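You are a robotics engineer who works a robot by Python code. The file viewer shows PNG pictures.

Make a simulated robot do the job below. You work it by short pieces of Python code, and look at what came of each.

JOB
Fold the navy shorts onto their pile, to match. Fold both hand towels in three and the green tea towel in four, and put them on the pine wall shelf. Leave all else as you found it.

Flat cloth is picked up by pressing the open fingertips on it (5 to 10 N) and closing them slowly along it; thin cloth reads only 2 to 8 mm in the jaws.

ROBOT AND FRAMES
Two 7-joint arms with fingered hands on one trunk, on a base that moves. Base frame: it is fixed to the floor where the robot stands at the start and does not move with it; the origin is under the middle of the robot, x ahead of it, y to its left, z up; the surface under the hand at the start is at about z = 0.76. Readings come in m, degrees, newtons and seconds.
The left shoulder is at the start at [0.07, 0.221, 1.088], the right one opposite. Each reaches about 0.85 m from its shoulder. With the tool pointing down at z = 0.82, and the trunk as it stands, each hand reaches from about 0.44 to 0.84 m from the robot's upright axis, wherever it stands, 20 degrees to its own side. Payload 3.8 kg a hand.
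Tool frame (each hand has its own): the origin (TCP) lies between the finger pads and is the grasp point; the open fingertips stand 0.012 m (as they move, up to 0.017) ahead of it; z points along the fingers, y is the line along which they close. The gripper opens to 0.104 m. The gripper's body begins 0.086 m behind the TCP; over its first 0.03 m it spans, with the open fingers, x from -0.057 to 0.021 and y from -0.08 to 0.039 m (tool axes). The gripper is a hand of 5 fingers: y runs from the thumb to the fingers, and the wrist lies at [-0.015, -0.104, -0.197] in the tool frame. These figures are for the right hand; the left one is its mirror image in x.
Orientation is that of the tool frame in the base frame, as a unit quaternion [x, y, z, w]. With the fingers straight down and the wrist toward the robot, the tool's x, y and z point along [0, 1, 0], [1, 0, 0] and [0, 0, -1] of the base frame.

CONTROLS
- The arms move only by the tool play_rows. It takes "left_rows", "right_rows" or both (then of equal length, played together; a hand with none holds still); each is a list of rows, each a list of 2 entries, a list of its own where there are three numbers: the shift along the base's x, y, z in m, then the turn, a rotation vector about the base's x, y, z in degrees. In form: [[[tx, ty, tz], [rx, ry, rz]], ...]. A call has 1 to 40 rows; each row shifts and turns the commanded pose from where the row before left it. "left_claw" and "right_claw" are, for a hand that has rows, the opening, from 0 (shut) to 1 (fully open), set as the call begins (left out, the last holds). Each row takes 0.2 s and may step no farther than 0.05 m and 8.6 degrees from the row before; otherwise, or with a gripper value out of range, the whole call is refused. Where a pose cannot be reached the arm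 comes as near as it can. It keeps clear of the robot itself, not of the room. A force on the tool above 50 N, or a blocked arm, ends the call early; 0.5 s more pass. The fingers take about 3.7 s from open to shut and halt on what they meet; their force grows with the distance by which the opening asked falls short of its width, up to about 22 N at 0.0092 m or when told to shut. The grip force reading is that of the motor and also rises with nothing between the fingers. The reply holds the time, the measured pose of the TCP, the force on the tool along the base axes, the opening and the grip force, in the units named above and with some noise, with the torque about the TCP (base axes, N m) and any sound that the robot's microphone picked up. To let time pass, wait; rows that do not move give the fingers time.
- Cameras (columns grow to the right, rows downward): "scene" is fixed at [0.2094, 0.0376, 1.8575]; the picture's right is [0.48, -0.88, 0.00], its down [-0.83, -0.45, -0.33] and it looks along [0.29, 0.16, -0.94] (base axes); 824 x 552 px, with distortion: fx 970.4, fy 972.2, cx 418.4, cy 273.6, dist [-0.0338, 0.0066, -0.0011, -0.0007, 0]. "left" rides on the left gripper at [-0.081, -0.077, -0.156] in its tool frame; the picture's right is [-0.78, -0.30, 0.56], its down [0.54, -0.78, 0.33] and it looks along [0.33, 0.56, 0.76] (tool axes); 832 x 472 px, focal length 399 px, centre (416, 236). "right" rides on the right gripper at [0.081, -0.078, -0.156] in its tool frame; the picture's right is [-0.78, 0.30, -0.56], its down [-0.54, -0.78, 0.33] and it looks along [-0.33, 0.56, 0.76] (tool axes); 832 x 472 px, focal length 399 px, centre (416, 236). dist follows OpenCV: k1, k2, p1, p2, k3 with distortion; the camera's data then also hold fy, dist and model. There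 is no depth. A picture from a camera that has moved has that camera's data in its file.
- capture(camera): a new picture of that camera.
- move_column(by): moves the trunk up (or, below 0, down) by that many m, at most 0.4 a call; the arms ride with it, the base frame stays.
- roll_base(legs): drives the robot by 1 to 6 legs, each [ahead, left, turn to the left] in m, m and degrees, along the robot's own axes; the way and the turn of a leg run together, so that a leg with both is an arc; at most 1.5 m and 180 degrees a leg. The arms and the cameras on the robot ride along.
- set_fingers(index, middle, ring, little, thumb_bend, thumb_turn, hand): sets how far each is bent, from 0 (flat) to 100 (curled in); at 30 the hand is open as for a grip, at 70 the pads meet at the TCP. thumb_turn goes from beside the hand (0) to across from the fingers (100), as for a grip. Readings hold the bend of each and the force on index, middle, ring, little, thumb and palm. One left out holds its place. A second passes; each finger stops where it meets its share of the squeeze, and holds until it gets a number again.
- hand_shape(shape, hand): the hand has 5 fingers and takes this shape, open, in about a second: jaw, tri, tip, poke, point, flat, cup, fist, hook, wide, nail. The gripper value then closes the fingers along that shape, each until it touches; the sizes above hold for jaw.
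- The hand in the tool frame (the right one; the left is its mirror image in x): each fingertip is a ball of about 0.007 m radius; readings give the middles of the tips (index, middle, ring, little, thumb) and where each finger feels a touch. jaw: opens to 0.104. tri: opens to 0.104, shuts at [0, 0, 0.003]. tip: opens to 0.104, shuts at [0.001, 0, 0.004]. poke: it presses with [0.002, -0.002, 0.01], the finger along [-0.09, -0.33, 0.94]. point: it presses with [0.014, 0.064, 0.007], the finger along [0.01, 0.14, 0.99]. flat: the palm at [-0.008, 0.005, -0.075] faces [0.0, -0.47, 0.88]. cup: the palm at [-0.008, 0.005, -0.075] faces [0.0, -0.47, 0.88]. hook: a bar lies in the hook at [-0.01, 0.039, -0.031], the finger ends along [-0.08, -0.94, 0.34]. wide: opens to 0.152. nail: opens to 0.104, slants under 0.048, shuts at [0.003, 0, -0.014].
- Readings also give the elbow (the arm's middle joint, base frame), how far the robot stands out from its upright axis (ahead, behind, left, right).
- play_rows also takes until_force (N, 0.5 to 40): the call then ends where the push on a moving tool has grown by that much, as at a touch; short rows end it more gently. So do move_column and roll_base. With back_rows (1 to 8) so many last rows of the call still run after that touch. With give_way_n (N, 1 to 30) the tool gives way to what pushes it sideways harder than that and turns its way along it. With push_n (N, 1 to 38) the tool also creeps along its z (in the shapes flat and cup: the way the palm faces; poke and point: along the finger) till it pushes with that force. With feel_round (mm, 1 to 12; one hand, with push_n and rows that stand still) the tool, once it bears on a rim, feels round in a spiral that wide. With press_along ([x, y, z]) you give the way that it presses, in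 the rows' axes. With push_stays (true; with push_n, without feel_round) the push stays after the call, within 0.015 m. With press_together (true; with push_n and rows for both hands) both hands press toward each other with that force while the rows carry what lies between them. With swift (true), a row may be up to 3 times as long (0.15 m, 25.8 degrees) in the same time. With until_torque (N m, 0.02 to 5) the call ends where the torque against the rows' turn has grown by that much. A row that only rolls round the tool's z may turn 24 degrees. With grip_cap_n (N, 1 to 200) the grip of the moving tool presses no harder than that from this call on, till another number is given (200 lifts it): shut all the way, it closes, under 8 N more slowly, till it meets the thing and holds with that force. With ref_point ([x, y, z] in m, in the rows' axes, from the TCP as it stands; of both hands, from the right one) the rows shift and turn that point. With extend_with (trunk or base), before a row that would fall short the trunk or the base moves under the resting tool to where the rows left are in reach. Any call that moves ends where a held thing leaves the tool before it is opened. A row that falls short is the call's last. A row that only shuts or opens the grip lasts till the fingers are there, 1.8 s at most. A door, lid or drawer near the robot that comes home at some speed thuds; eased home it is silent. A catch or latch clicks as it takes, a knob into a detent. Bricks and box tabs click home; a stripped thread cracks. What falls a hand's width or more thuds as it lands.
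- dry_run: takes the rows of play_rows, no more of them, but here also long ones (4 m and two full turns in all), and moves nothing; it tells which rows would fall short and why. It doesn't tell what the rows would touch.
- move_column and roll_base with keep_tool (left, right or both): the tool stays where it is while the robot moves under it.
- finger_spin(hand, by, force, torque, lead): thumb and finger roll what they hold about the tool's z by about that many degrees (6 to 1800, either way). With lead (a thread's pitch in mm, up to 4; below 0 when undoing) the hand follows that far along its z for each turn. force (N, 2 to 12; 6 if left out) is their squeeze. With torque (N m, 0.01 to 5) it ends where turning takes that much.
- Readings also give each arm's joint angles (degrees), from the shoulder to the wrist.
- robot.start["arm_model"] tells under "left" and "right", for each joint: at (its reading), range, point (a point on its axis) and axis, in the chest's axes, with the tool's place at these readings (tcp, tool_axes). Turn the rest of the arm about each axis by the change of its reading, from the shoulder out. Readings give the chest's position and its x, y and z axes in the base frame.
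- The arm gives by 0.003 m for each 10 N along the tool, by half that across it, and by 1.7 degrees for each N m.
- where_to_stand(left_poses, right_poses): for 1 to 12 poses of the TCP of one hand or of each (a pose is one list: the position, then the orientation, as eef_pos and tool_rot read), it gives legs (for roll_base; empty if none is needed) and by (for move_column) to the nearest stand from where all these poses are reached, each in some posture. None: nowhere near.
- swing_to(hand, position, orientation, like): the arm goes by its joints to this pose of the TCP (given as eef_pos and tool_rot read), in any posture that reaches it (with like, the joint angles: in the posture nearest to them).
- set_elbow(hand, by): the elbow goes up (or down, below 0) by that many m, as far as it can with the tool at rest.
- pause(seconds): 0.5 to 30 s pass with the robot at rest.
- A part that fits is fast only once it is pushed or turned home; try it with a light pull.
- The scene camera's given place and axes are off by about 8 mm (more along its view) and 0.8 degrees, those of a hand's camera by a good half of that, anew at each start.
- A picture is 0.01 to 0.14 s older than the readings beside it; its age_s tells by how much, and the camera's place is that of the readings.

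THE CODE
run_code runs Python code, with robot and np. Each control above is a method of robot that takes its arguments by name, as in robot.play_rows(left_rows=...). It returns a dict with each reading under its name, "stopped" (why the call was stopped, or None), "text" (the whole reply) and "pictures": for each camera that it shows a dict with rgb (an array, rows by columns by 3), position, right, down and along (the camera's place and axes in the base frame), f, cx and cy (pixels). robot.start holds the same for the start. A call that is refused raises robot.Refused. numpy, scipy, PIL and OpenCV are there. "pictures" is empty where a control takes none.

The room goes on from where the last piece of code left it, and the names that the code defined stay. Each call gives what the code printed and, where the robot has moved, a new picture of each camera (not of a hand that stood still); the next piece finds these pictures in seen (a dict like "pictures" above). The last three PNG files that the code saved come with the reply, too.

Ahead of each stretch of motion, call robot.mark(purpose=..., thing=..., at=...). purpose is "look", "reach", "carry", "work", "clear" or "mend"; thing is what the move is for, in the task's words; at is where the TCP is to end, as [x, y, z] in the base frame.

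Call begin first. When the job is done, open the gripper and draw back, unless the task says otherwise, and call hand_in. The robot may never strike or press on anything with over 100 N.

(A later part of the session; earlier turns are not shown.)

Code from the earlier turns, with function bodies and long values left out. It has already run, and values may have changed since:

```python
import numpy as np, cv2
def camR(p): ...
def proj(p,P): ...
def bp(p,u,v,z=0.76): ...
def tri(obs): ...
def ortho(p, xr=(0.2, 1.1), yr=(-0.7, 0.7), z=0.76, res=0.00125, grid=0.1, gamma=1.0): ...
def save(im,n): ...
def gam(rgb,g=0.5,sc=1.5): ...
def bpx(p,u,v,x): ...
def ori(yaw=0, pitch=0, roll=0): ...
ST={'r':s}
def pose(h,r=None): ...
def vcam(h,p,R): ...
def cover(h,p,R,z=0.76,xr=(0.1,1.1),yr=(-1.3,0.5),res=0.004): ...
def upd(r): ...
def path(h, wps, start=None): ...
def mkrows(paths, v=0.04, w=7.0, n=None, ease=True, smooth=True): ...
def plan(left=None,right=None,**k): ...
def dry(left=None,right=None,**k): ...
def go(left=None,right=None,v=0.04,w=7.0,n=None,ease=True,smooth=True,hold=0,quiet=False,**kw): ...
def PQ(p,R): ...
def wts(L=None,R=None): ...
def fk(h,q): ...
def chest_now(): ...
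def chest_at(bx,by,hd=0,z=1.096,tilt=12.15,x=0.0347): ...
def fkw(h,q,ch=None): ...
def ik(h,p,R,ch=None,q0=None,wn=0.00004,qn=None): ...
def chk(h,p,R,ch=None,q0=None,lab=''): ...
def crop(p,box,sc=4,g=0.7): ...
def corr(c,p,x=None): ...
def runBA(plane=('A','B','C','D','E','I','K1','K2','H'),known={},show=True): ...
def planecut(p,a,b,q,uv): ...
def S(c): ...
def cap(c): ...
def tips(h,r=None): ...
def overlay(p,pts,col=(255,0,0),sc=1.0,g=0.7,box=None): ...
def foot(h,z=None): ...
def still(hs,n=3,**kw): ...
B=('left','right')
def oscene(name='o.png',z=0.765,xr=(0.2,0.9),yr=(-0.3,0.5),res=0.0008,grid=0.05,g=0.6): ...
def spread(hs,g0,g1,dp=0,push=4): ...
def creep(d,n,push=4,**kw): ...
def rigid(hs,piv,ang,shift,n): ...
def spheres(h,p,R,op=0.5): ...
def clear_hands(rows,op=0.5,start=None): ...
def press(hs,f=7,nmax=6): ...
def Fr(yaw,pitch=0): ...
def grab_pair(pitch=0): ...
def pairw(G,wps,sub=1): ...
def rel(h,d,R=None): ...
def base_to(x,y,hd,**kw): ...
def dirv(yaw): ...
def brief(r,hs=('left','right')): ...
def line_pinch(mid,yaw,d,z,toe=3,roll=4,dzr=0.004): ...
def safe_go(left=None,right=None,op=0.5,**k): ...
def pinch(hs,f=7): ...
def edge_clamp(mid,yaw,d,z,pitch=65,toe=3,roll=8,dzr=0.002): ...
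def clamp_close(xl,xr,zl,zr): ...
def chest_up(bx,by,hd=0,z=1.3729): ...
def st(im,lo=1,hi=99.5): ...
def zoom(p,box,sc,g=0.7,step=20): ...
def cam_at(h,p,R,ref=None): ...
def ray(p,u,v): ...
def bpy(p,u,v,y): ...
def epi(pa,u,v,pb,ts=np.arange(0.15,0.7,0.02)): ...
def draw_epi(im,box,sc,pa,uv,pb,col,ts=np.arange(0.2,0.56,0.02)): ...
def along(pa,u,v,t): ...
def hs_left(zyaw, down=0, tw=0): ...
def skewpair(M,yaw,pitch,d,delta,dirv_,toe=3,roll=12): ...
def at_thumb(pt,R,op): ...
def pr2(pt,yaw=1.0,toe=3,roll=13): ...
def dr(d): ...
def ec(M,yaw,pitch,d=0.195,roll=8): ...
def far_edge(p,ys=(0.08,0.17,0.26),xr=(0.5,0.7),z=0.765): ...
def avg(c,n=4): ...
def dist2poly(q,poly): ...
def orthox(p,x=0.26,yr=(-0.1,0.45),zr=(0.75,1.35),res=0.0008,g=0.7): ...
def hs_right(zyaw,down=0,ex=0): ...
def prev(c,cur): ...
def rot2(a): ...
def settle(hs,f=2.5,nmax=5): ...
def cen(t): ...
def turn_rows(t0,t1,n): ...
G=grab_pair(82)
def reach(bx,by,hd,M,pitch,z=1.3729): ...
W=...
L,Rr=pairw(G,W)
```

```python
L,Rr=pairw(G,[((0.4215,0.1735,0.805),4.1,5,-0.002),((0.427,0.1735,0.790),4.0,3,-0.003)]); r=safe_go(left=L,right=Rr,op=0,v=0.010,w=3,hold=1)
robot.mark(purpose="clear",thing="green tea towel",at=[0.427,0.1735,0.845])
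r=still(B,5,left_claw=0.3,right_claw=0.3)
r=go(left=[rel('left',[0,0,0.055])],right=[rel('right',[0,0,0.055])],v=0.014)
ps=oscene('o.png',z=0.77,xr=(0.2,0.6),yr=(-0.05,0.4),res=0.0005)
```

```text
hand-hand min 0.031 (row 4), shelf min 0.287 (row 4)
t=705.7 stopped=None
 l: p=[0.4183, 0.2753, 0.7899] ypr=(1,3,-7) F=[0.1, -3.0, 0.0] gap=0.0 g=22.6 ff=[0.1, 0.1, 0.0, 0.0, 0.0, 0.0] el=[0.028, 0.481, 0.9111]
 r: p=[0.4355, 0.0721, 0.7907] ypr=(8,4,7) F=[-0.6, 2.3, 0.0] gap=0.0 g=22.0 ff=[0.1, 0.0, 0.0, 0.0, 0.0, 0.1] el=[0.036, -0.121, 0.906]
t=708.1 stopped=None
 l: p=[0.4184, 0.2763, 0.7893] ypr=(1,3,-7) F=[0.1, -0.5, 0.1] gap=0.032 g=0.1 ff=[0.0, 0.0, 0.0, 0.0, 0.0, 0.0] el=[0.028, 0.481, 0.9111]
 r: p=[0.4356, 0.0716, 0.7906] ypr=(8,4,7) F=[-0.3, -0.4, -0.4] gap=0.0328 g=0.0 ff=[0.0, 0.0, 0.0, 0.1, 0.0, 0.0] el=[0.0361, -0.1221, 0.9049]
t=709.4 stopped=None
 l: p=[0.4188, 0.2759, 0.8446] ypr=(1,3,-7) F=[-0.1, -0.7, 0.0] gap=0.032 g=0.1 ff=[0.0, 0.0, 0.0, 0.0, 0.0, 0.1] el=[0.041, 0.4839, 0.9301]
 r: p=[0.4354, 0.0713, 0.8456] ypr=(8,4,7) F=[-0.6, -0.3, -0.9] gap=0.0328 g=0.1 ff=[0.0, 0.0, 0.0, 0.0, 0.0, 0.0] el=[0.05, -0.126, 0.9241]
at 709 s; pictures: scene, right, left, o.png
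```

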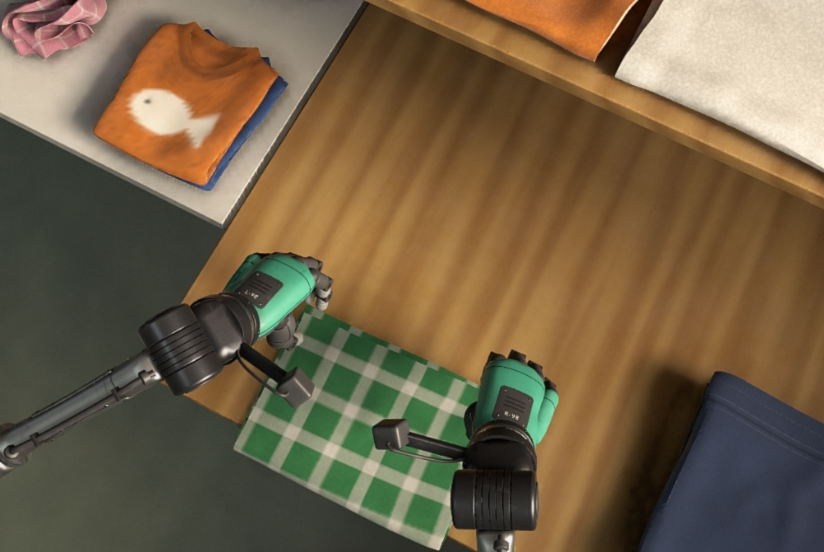

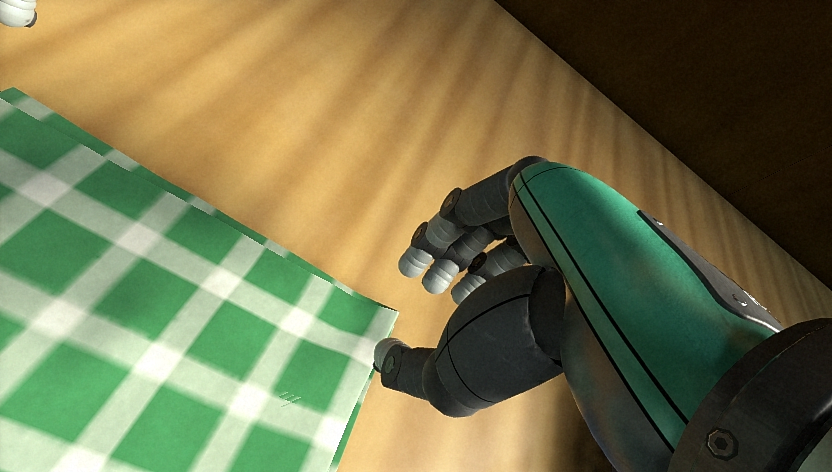

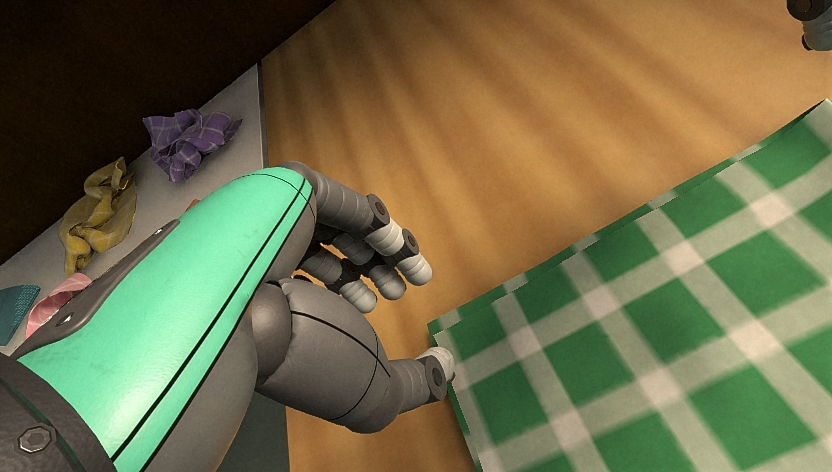

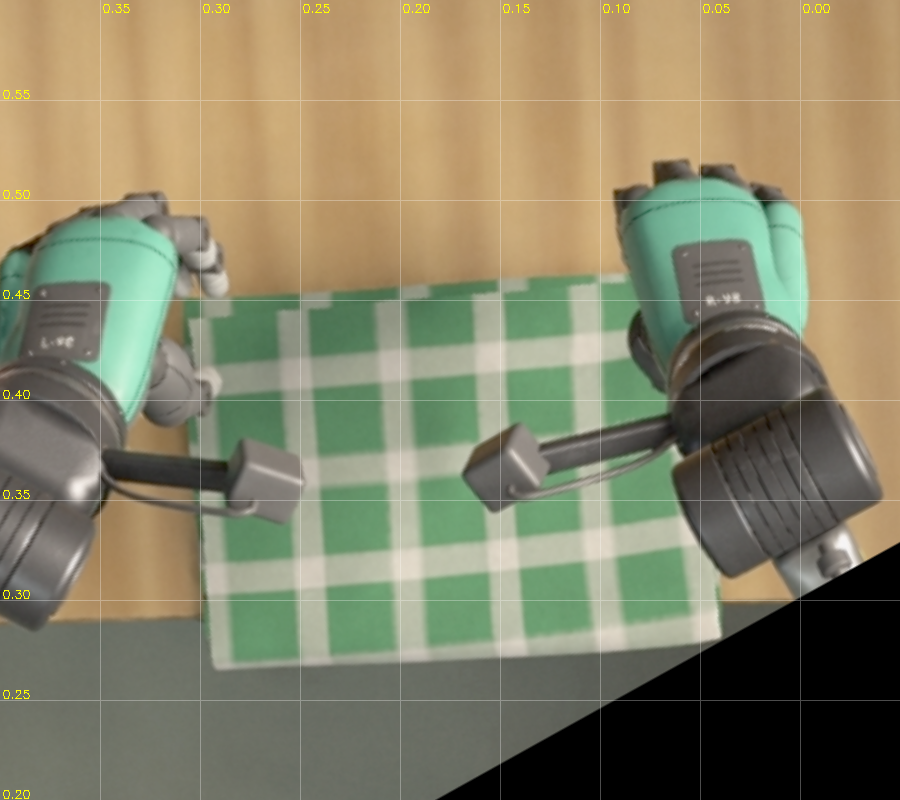

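```python
robot.mark(purpose="work",thing="green tea towel: press the fold and draw it to the edge",at=[0.325,0.17,0.778])
r=safe_go(left=[((0.345,0.268,0.815),ori(-3,22,-8)),((0.325,0.266,0.785),ori(-3,25,-8))],right=[((0.358,0.07,0.818),ori(6,22,8)),((0.338,0.07,0.789),ori(6,25,8))],op=0.2,v=0.022,w=6,left_claw=0,right_claw=0)
r=settle(B)
w=np.array([0.2,0.3,0.3,0.2])
r=upd(robot.play_rows(left_rows=[[[-0.004*a,0,0],[0,0,-2.2*a]] for a in w],right_rows=[[[-0.012*a,0,0],[0,0,-2.2*a]] for a in w],push_n=2.5,press_along=[0,0,-1])); brief(r)
ps=oscene('o.png',z=0.77,xr=(0.2,0.6),yr=(-0.05,0.4),res=0.0005)
```

```text
hand-hand min 0.028 (row 6), shelf min 0.265 (row 0)
t=711.3 stopped=None
 l: p=[0.325, 0.2656, 0.7851] ypr=(-3,25,-8) F=[0.5, -0.1, 0.2] gap=0.0 g=5.6 ff=[0.0, 0.0, 0.0, 0.0, 0.0, 0.0] el=[-0.078, 0.543, 0.869]
 r: p=[0.3383, 0.0701, 0.79] ypr=(6,25,8) F=[-0.2, -0.1, -0.2] gap=0.0 g=18.6 ff=[0.1, 0.0, 0.0, 0.0, 0.1, 0.1] el=[-0.085, -0.1809, 0.843]
t=715.2 stopped=None
 l: p=[0.3247, 0.2656, 0.7762] ypr=(-3,25,-8) F=[-0.1, 0.3, 2.3] gap=0.0 g=22.1 ff=[0.0, 0.0, 0.0, 0.0, 0.0, 0.0] el=[-0.0802, 0.542, 0.8669]
 r: p=[0.3381, 0.0704, 0.7794] ypr=(6,25,8) F=[0.5, -0.2, 2.6] gap=0.0 g=22.2 ff=[0.0, 0.0, 0.1, 0.0, 0.0, 0.0] el=[-0.089, -0.179, 0.841]
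t=716.6 stopped=None
 l: p=[0.3205, 0.2657, 0.7761] ypr=(-5,25,-8) F=[1.1, -0.8, 3.0] gap=0.0 g=22.4 ff=[0.1, 0.0, 0.0, 0.0, 0.0, 0.1] el=[-0.083, 0.5493, 0.8708]
 r: p=[0.3261, 0.0702, 0.7796] ypr=(4,25,8) F=[0.9, -0.4, 1.9] gap=0.0 g=22.0 ff=[0.1, 0.0, 0.1, 0.1, 0.1, 0.0] el=[-0.1, -0.1758, 0.8351]
at 717 s; pictures: scene, right, left, o.png
```

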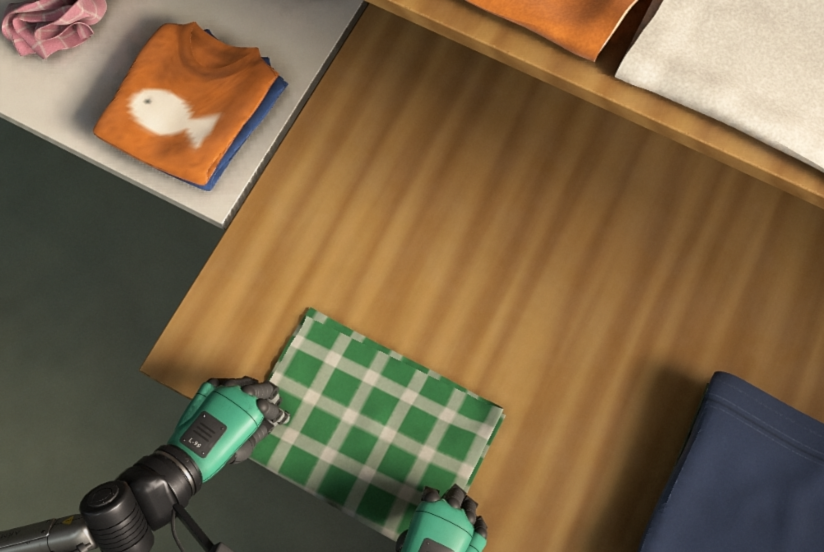

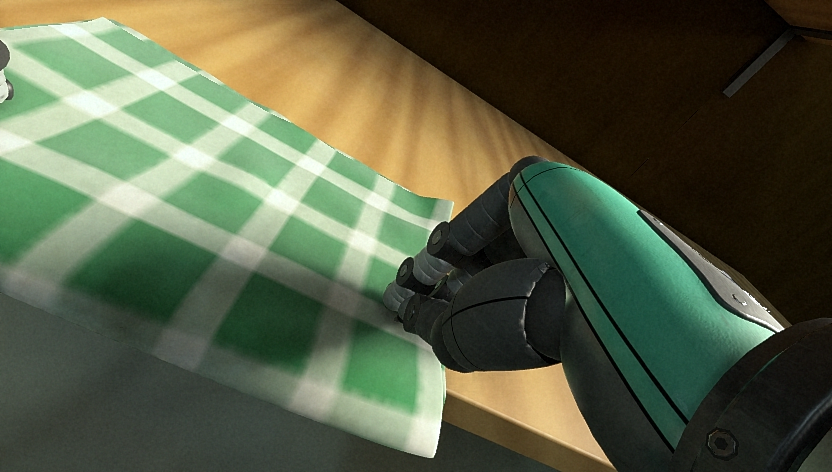

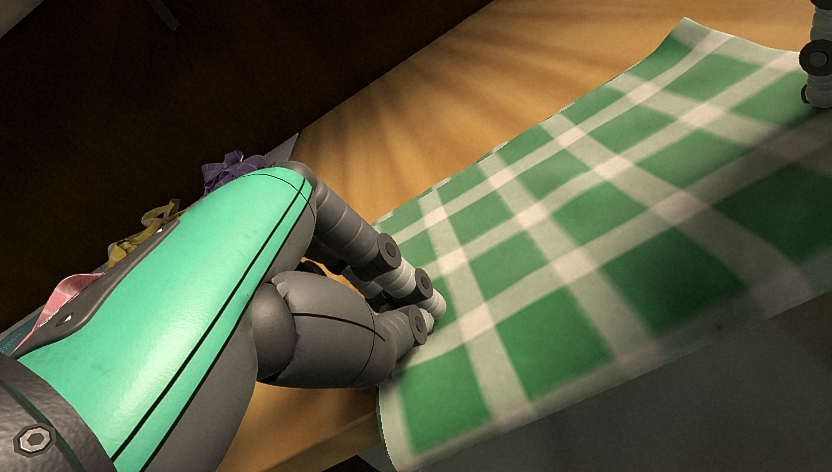

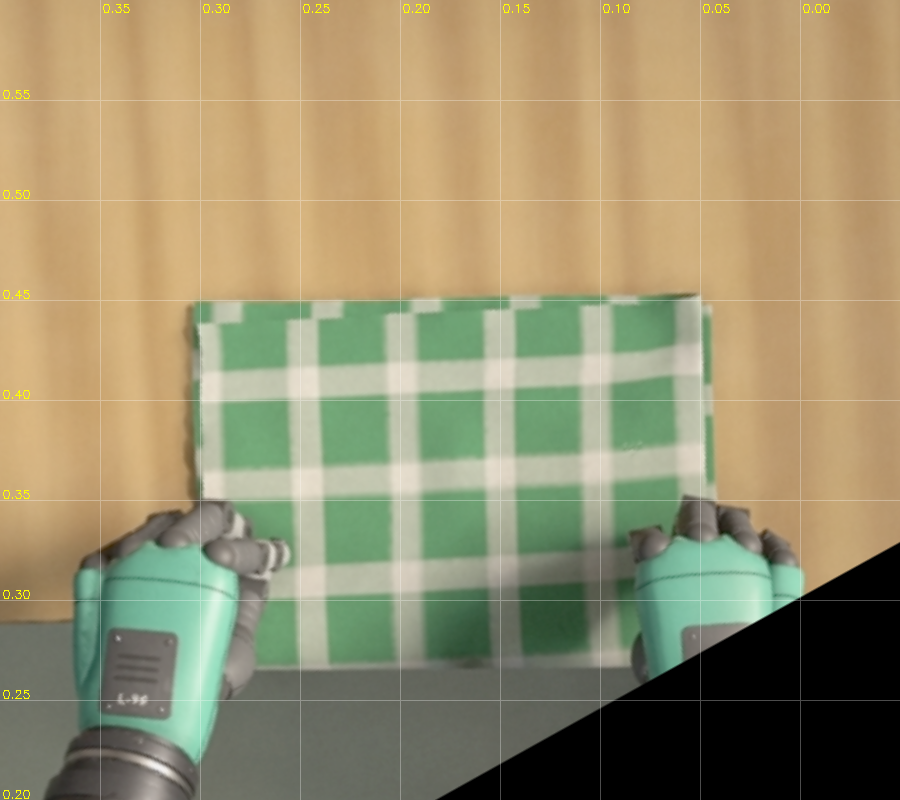

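```python
robot.mark(purpose="reach",thing="crease of the folded green tea towel",at=[0.288,0.165,0.755])
(PL,RL),(PR,RR)=ec(np.array([0.285,0.165,0.755]),1.5,82,d=0.200,roll=7.5)
r=go(left=[rel('left',[-0.004,0,0.024])],right=[rel('right',[-0.004,0,0.024])],n=2,ease=False,quiet=True)
Lw=[((0.266,0.266,0.812),ori(-5,48,-6)),((0.238,0.2655,0.780),ori(-6,72,-1)),((0.243,0.2655,0.757),RL),((0.286,0.2655,0.753),RL)]
Rw=[((0.272,0.067,0.816),ori(7,48,6)),((0.244,0.066,0.784),ori(9,72,1)),((0.249,0.0655,0.760),RR),((0.2925,0.0655,0.756),RR)]
r=safe_go(left=Lw,right=Rw,op=0.65,v=0.016,w=6,left_claw=0.65,right_claw=0.65,hold=1)
pl=avg('left');pr_=avg('right')
save(zoom(pl,(300,180,620,472),3.5,0.6),'l.png');save(zoom(pr_,(212,180,532,472),3.5,0.6),'r.png')
```

```text
hand-hand min 0.023 (row 6), shelf min 0.378 (row 0)
t=722.2 stopped=None
 l: p=[0.2864, 0.2659, 0.7534] ypr=(-7,81,2) F=[-0.1, -0.3, 0.0] gap=0.0673 g=0.1 ff=[0.0, 0.1, 0.0, 0.0, 0.0, 0.0] el=[-0.1389, 0.5051, 0.828]
 r: p=[0.2928, 0.0654, 0.7558] ypr=(9,82,-2) F=[-0.2, -0.3, -0.1] gap=0.066 g=0.0 ff=[0.1, 0.0, 0.0, 0.1, 0.0, 0.1] el=[-0.1558, -0.1601, 0.8179]
at 722 s; pictures: scene, right, left, l.png, r.png
```

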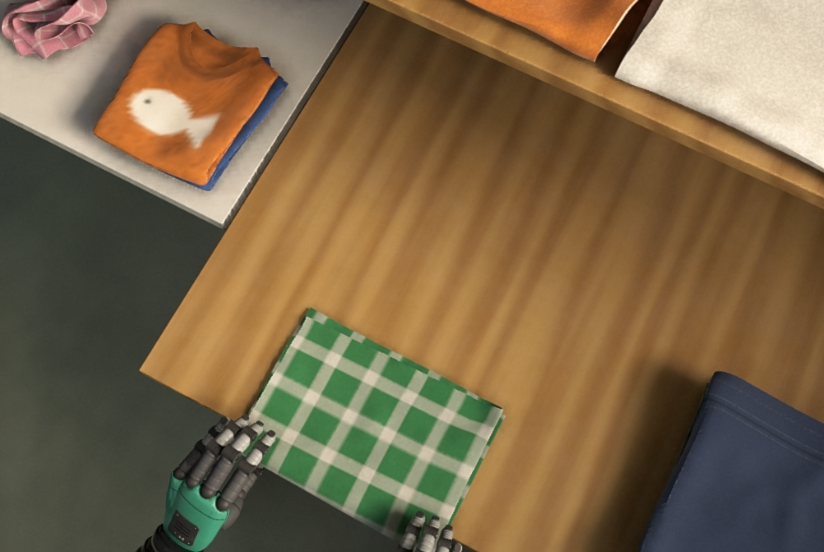

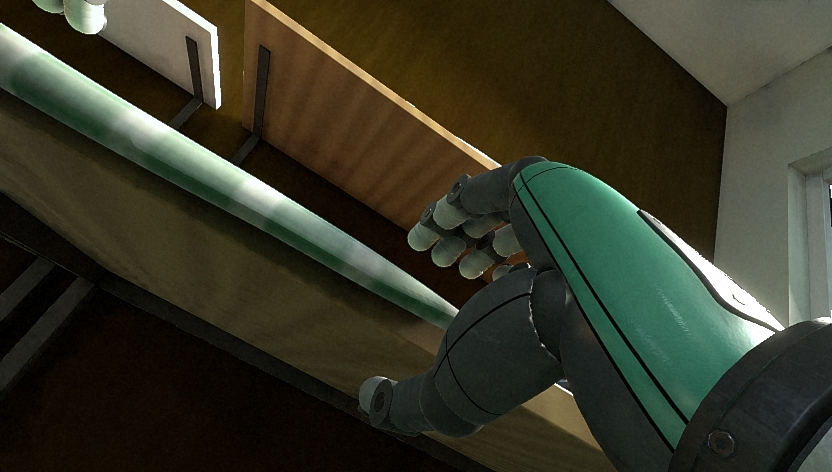

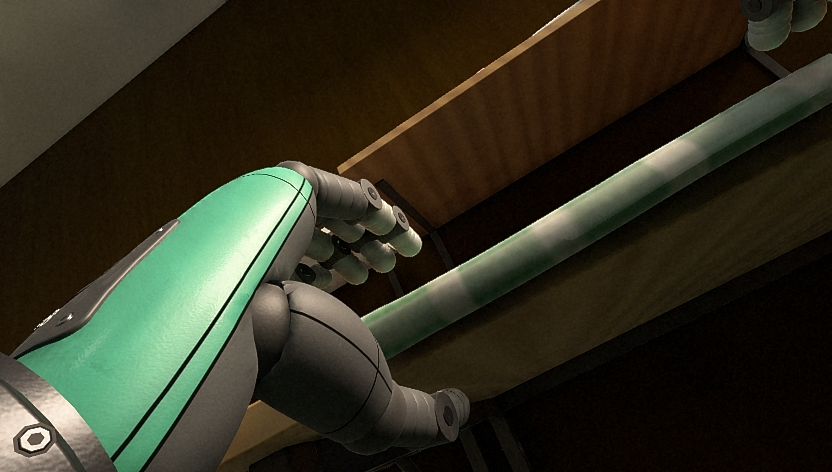

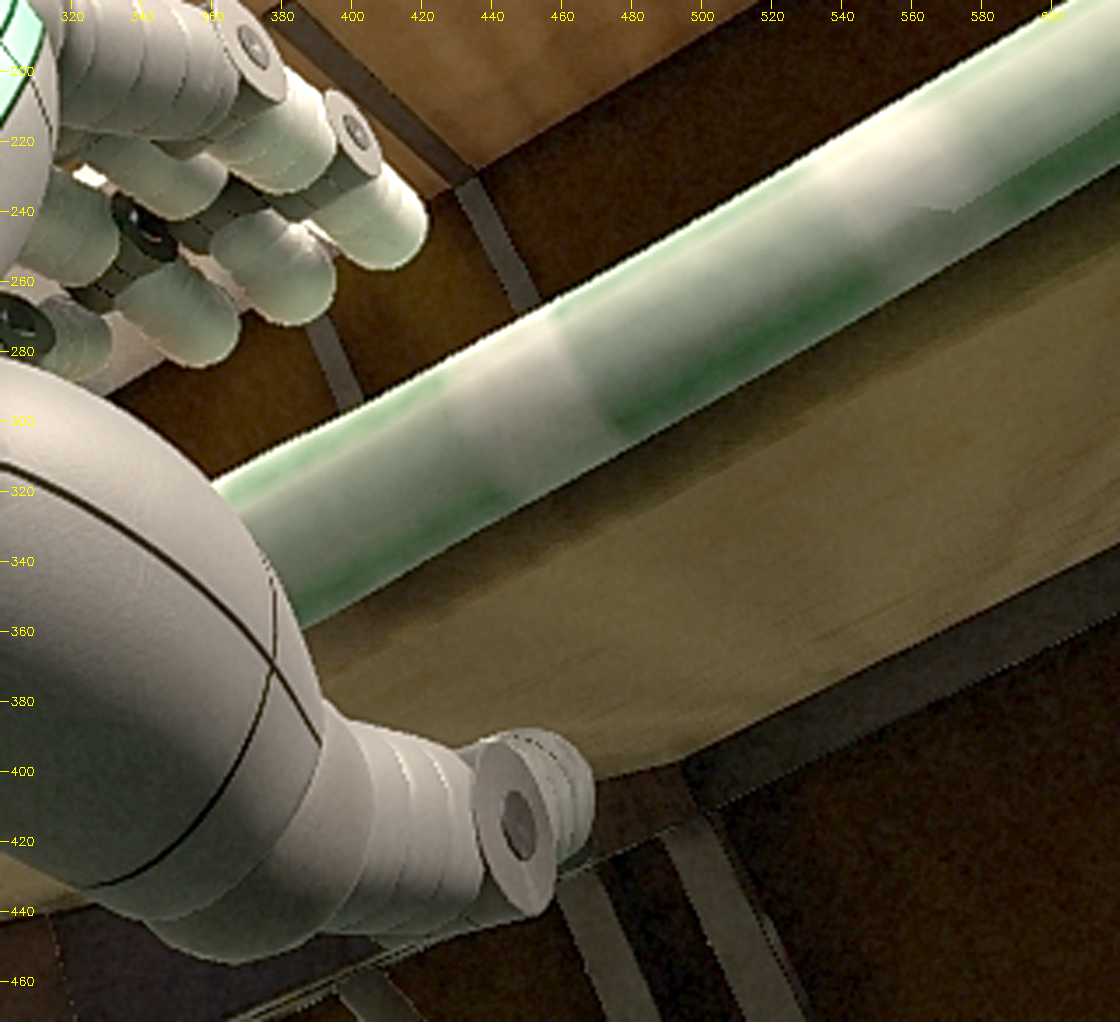

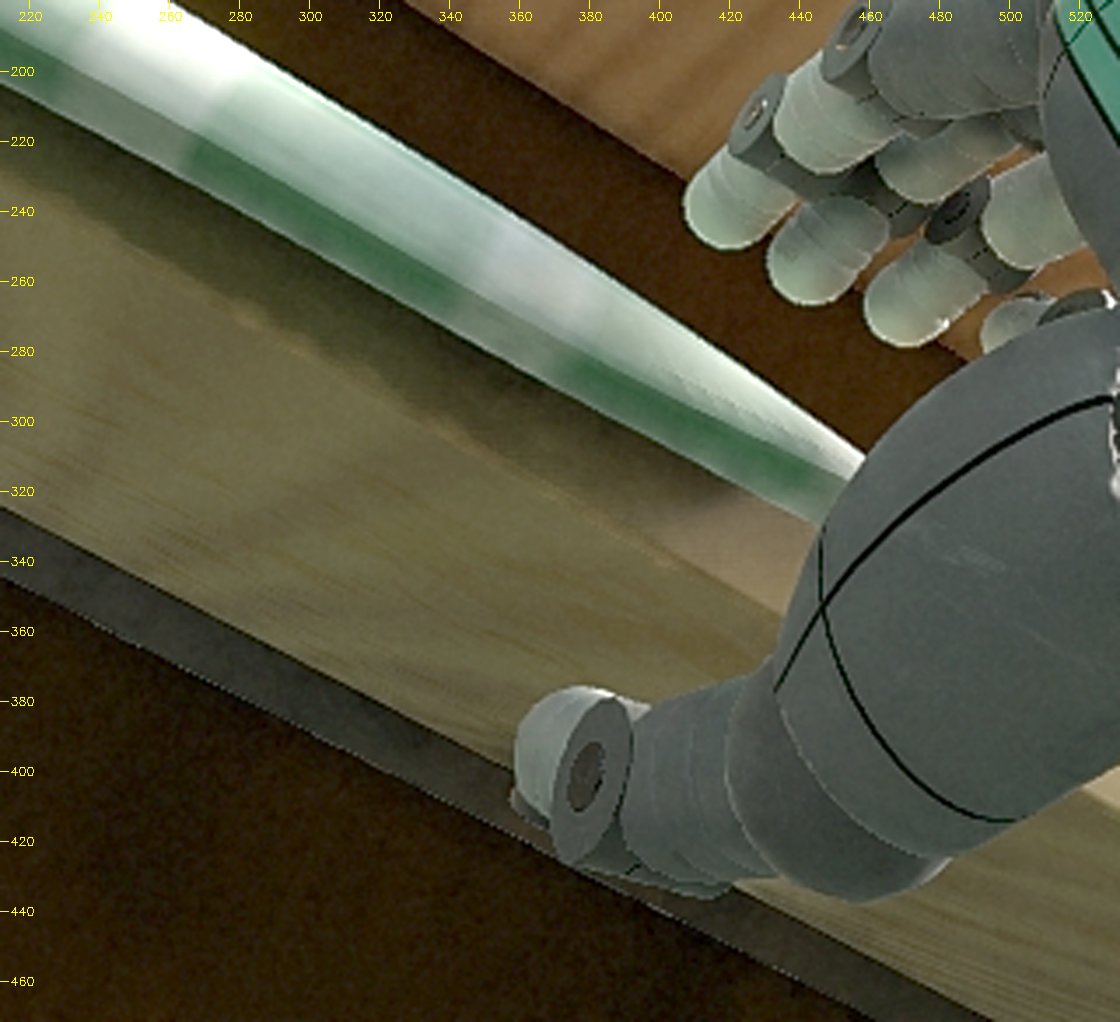

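```python
r=clamp_close(0.282,0.2885,0.769,0.772)
r=still(B,2)
G=grab_pair(82)
pl=avg('left');pr_=avg('right')
save(zoom(pl,(300,180,620,472),3,0.6),'l.png');save(zoom(pr_,(212,180,532,472),3,0.6),'r.png')
ps=oscene('o.png',z=0.77,xr=(0.2,0.55),yr=(-0.02,0.38),res=0.0005)
for b in ((0.04,-0.05,-5),(0.045,-0.06,-6),(0.045,-0.07,-5)):
    print(b)
    for M,pt in (((0.81,-0.31,1.33),80),((0.80,-0.31,1.33),70),((0.80,-0.31,1.33),85),((0.78,-0.31,1.30),80),((0.64,-0.31,1.175),82),((0.60,-0.31,1.175),82),((0.72,-0.31,1.18),30)):
        print('  ',M,pt,reach(*b,M,pt))
```

```text
t=725.3 stopped=None
 l: p=[0.282, 0.2658, 0.7691] ypr=(-6,82,2) F=[-0.1, 0.2, 0.2] gap=0.0 g=22.5 ff=[0.1, 0.0, 0.0, 0.0, 0.0, 0.0] el=[-0.144, 0.5109, 0.8311]
 r: p=[0.2878, 0.0654, 0.7729] ypr=(9,82,-2) F=[0.3, 0.4, 1.5] gap=0.0 g=22.1 ff=[0.1, 0.0, 0.1, 0.1, 0.1, 0.0] el=[-0.1629, -0.167, 0.8198]
t=726.2 stopped=None
 l: p=[0.2819, 0.2657, 0.7691] ypr=(-7,82,2) F=[-0.5, -0.5, 1.1] gap=0.0 g=22.1 ff=[0.0, 0.0, 0.0, 0.0, 0.0, 0.0] el=[-0.144, 0.5109, 0.8311]
 r: p=[0.2877, 0.0654, 0.7727] ypr=(9,82,-2) F=[-1.1, -0.2, 2.7] gap=0.0 g=22.0 ff=[0.0, 0.0, 0.0, 0.0, 0.1, 0.0] el=[-0.1629, -0.167, 0.8198]
pair [0.285 0.166 0.771] 1.7 0.2004
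(0.04, -0.05, -5)
   (0.81, -0.31, 1.33) 80 ['l e0.009 a2.6 wr-sh 0.623', 'r e0.000 a0.0 wr-sh 0.616']
   (0.8, -0.31, 1.33) 70 ['l e0.000 a0.0 wr-sh 0.616', 'r e0.000 a0.0 wr-sh 0.593']
   (0.8, -0.31, 1.33) 85 ['l e0.008 a2.8 wr-sh 0.623', 'r e0.000 a0.0 wr-sh 0.616']
   (0.78, -0.31, 1.3) 80 ['l e0.000 a0.0 wr-sh 0.619', 'r e0.000 a0.0 wr-sh 0.594']
   (0.64, -0.31, 1.175) 82 ['l e0.000 a0.0 wr-sh 0.566', 'r e0.000 a0.0 wr-sh 0.525']
   (0.6, -0.31, 1.175) 82 ['l e0.000 a0.0 wr-sh 0.541', 'r e0.000 a0.0 wr-sh 0.495']
   (0.72, -0.31, 1.18) 30 ['l e0.000 a0.0 wr-sh 0.575', 'r e0.000 a0.0 wr-sh 0.549']
(0.045, -0.06, -6)
   (0.81, -0.31, 1.33) 80 ['l e0.001 a0.3 wr-sh 0.623', 'r e0.000 a0.0 wr-sh 0.612']
   (0.8, -0.31, 1.33) 70 ['l e0.000 a0.0 wr-sh 0.603', 'r e0.000 a0.0 wr-sh 0.589']
   (0.8, -0.31, 1.33) 85 ['l e0.001 a0.4 wr-sh 0.623', 'r e0.000 a0.0 wr-sh 0.612']
   (0.78, -0.31, 1.3) 80 ['l e0.000 a0.0 wr-sh 0.606', 'r e0.000 a0.0 wr-sh 0.590']
   (0.64, -0.31, 1.175) 82 ['l e0.000 a0.0 wr-sh 0.554', 'r e0.000 a0.0 wr-sh 0.521']
   (0.6, -0.31, 1.175) 82 ['l e0.000 a0.0 wr-sh 0.529', 'r e0.000 a0.0 wr-sh 0.490']
   (0.72, -0.31, 1.18) 30 ['l e0.000 a0.0 wr-sh 0.562', 'r e0.000 a0.0 wr-sh 0.545']
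(0.045, -0.07, -5)
   (0.81, -0.31, 1.33) 80 ['l e0.000 a0.1 wr-sh 0.622', 'r e0.000 a0.0 wr-sh 0.605']
   (0.8, -0.31, 1.33) 70 ['l e0.000 a0.0 wr-sh 0.601', 'r e0.000 a0.0 wr-sh 0.582']
   (0.8, -0.31, 1.33) 85 ['l e0.001 a0.2 wr-sh 0.622', 'r e0.000 a0.0 wr-sh 0.605']
   (0.78, -0.31, 1.3) 80 ['l e0.000 a0.0 wr-sh 0.604', 'r e0.000 a0.0 wr-sh 0.583']
   (0.64, -0.31, 1.175) 82 ['l e0.000 a0.0 wr-sh 0.551', 'r e0.000 a0.0 wr-sh 0.514']
   (0.6, -0.31, 1.175) 82 ['l e0.000 a0.0 wr-sh 0.526', 'r e0.000 a0.0 wr-sh 0.484']
   (0.72, -0.31, 1.18) 30 ['l e0.000 a0.0 wr-sh 0.560', 'r e0.000 a0.0 wr-sh 0.538']
at 730 s; pictures: scene, right, left, l.png, r.png, o.png
```

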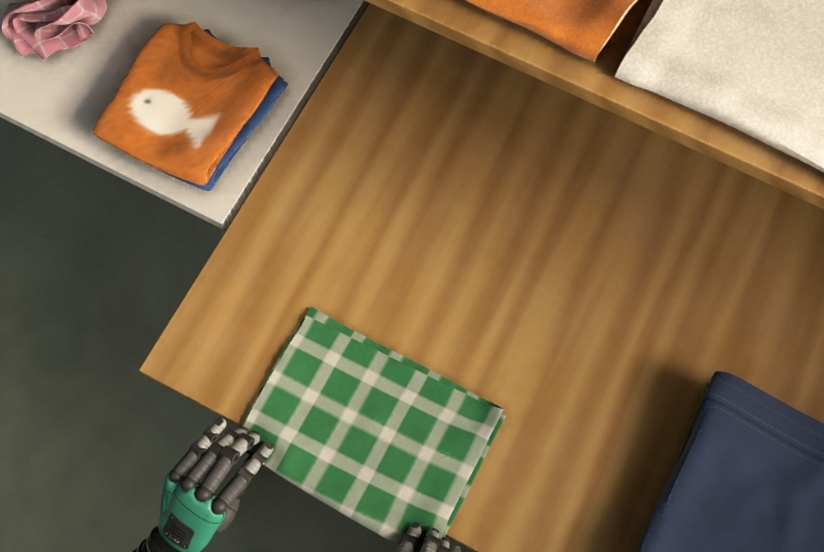

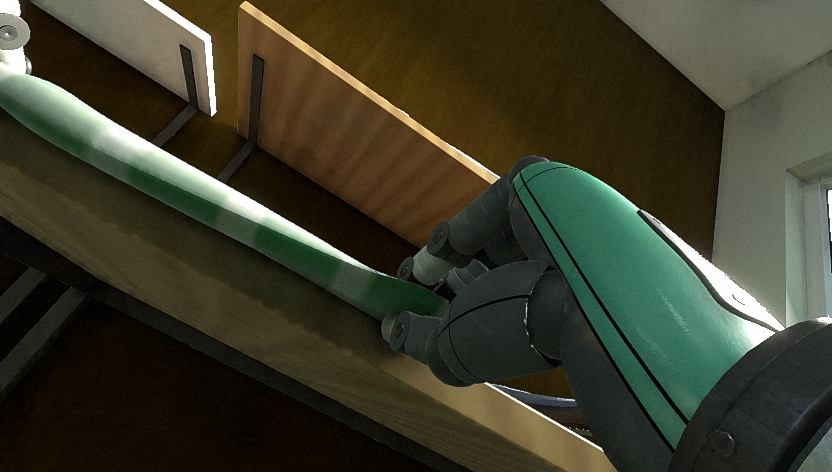

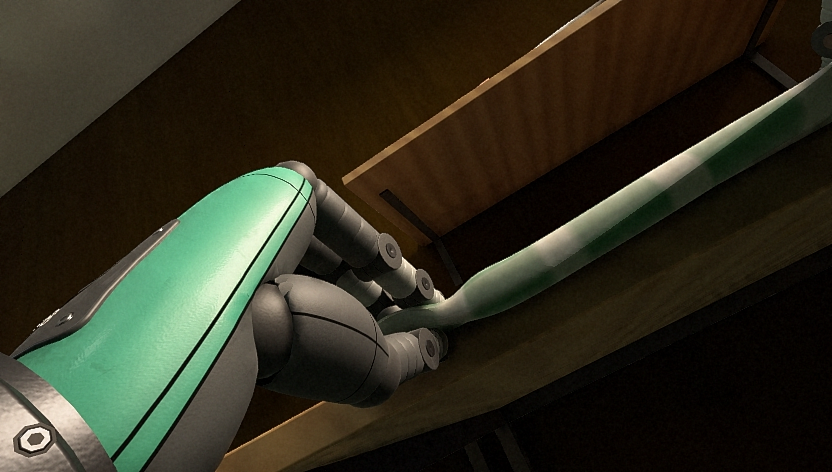

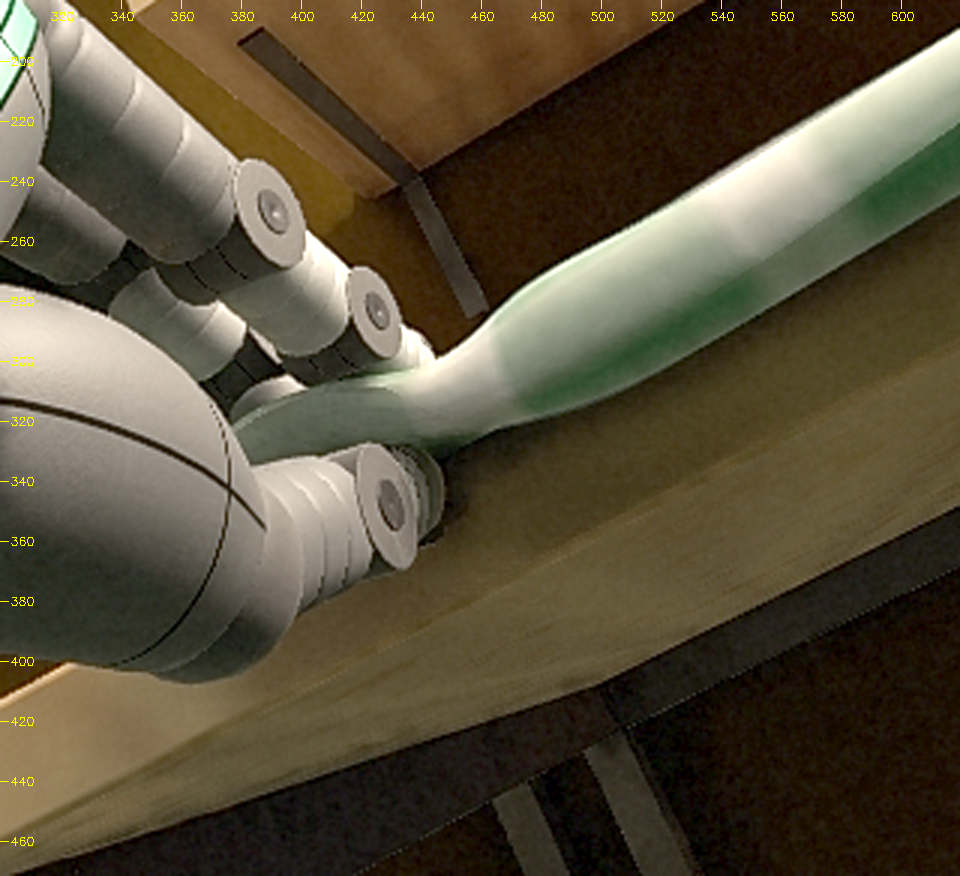

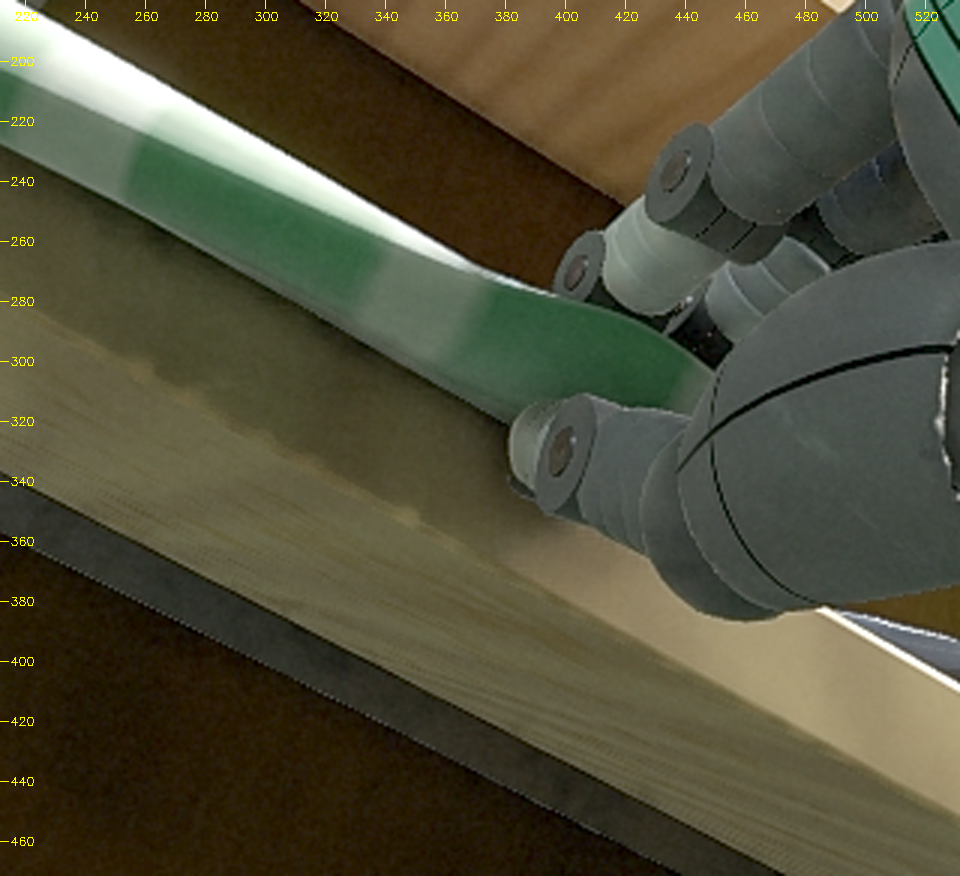

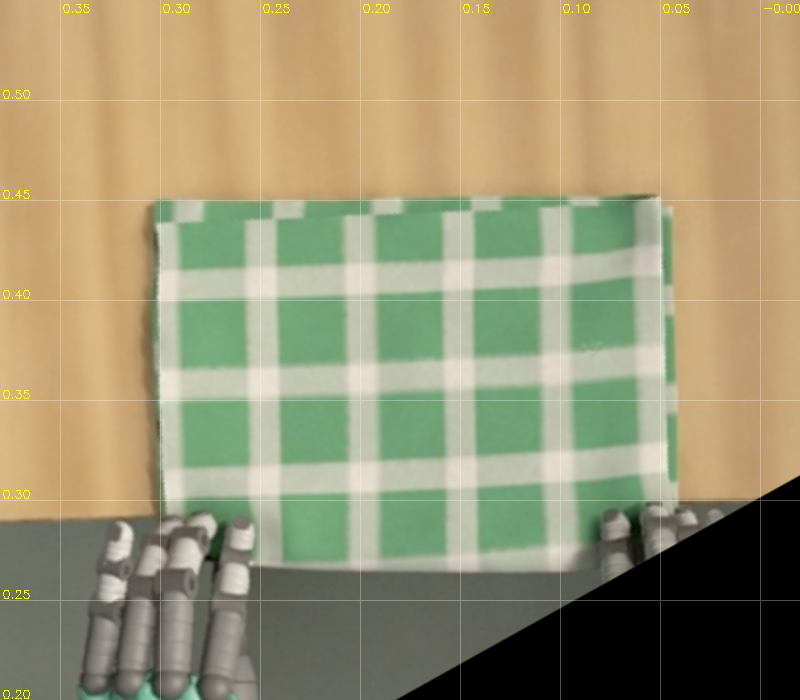

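```python
robot.mark(purpose="carry",thing="folded green tea towel to the pine shelf",at=[0.79,-0.313,1.35])
L,Rr=pairw(G,[((0.29,0.165,0.83),1.7,80),((0.315,0.15,0.95),1.7,73,0.002),((0.335,0.11,1.095),3.5,68,0.003)])
r=safe_go(left=L,right=Rr,op=0,v=0.025,w=5)
r=upd(robot.move_column(by=0.27)); brief(r); print(r['chest position'],r['stands out'])
```

```text
hand-hand min 0.030 (row 1), shelf min 0.277 (row 14)
t=733.1 stopped=None
 l: p=[0.3282, 0.2111, 1.0926] ypr=(-5,68,0) F=[0.4, -0.5, -0.1] gap=0.0 g=21.8 ff=[0.0, 0.0, 0.0, 0.0, 0.0, 0.0] el=[-0.0201, 0.466, 0.8609]
 r: p=[0.3423, 0.0078, 1.0959] ypr=(11,68,-0) F=[-0.3, -0.3, -0.5] gap=0.0 g=22.0 ff=[0.1, 0.1, 0.0, 0.0, 0.0, 0.0] el=[-0.0681, -0.255, 0.905]
t=737.2 stopped=None
 l: p=[0.3292, 0.2111, 1.3611] ypr=(-5,68,-0) F=[-0.1, -0.3, -0.2] gap=0.0 g=21.8 ff=[0.0, 0.0, 0.0, 0.0, 0.1, 0.0] el=[-0.1039, 0.3639, 1.117]
 r: p=[0.3423, 0.0082, 1.3655] ypr=(11,68,-0) F=[-0.4, -0.3, -0.6] gap=0.0 g=21.9 ff=[0.0, 0.1, 0.0, 0.0, 0.1, 0.0] el=[-0.1029, -0.175, 1.1442]
[-0.279, 0.1618, 1.376] [0.61, 0.35, 0.31, 0.41]
at 737 s; pictures: scene, right, left
```

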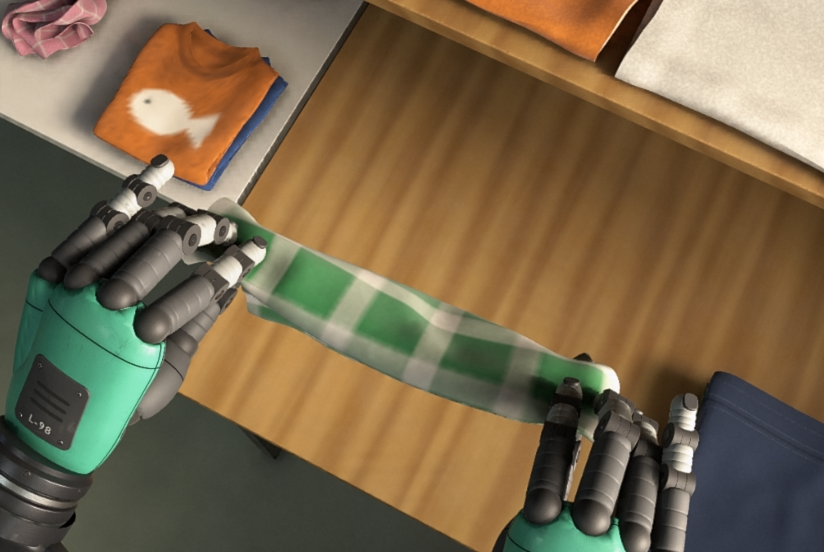

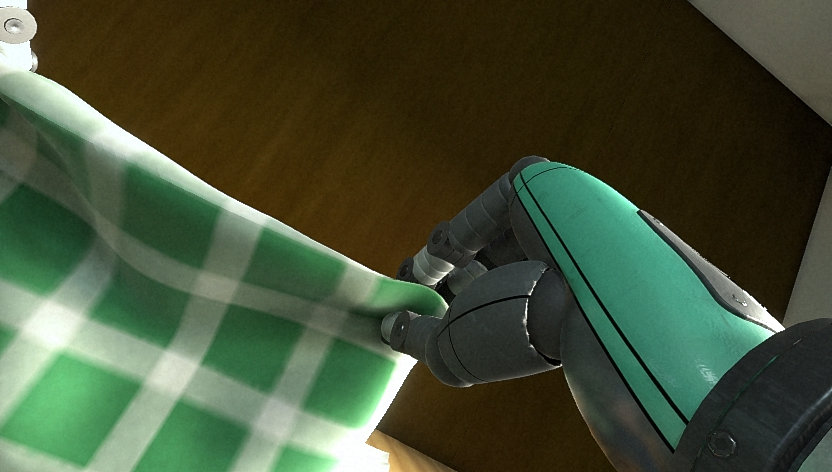

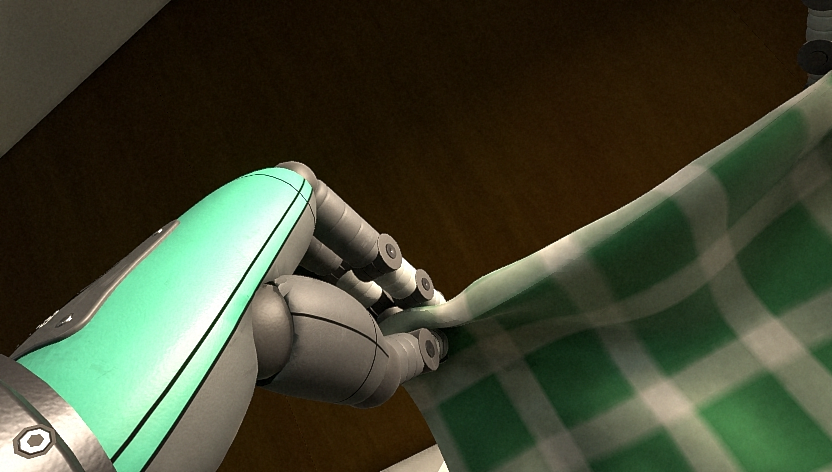

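```python
bx,by,h0=ST['r']['robot x, y, heading']
r=upd(robot.roll_base(legs=[[0.09,-0.198,0],[0.038-bx-0.09,-0.05-by+0.198+0.008,-5]])); brief(r); print(r['robot x, y, heading'],r['stands out'])
pl=avg('left');pr_=avg('right')
save(gam(pl['rgb'],0.7,1.5),'l.png');save(gam(pr_['rgb'],0.7,1.5),'r.png')
```

```text
t=741.2 stopped=None
 l: p=[0.6143, -0.0564, 1.3637] ypr=(-10,68,-0) F=[-0.1, 0.1, -0.8] gap=0.0 g=22.6 ff=[0.1, 0.1, 0.1, 0.1, 0.0, 0.1] el=[0.2009, 0.1351, 1.1171]
 r: p=[0.6094, -0.2598, 1.3675] ypr=(6,68,-0) F=[-0.6, -0.2, -0.6] gap=0.0 g=21.9 ff=[0.1, 0.0, 0.0, 0.1, 0.1, 0.1] el=[0.152, -0.4028, 1.144]
[0.0346, -0.0559, -5.3] [0.61, 0.39, 0.36, 0.41]
at 744 s; pictures: scene, right, left, l.png, r.png
```

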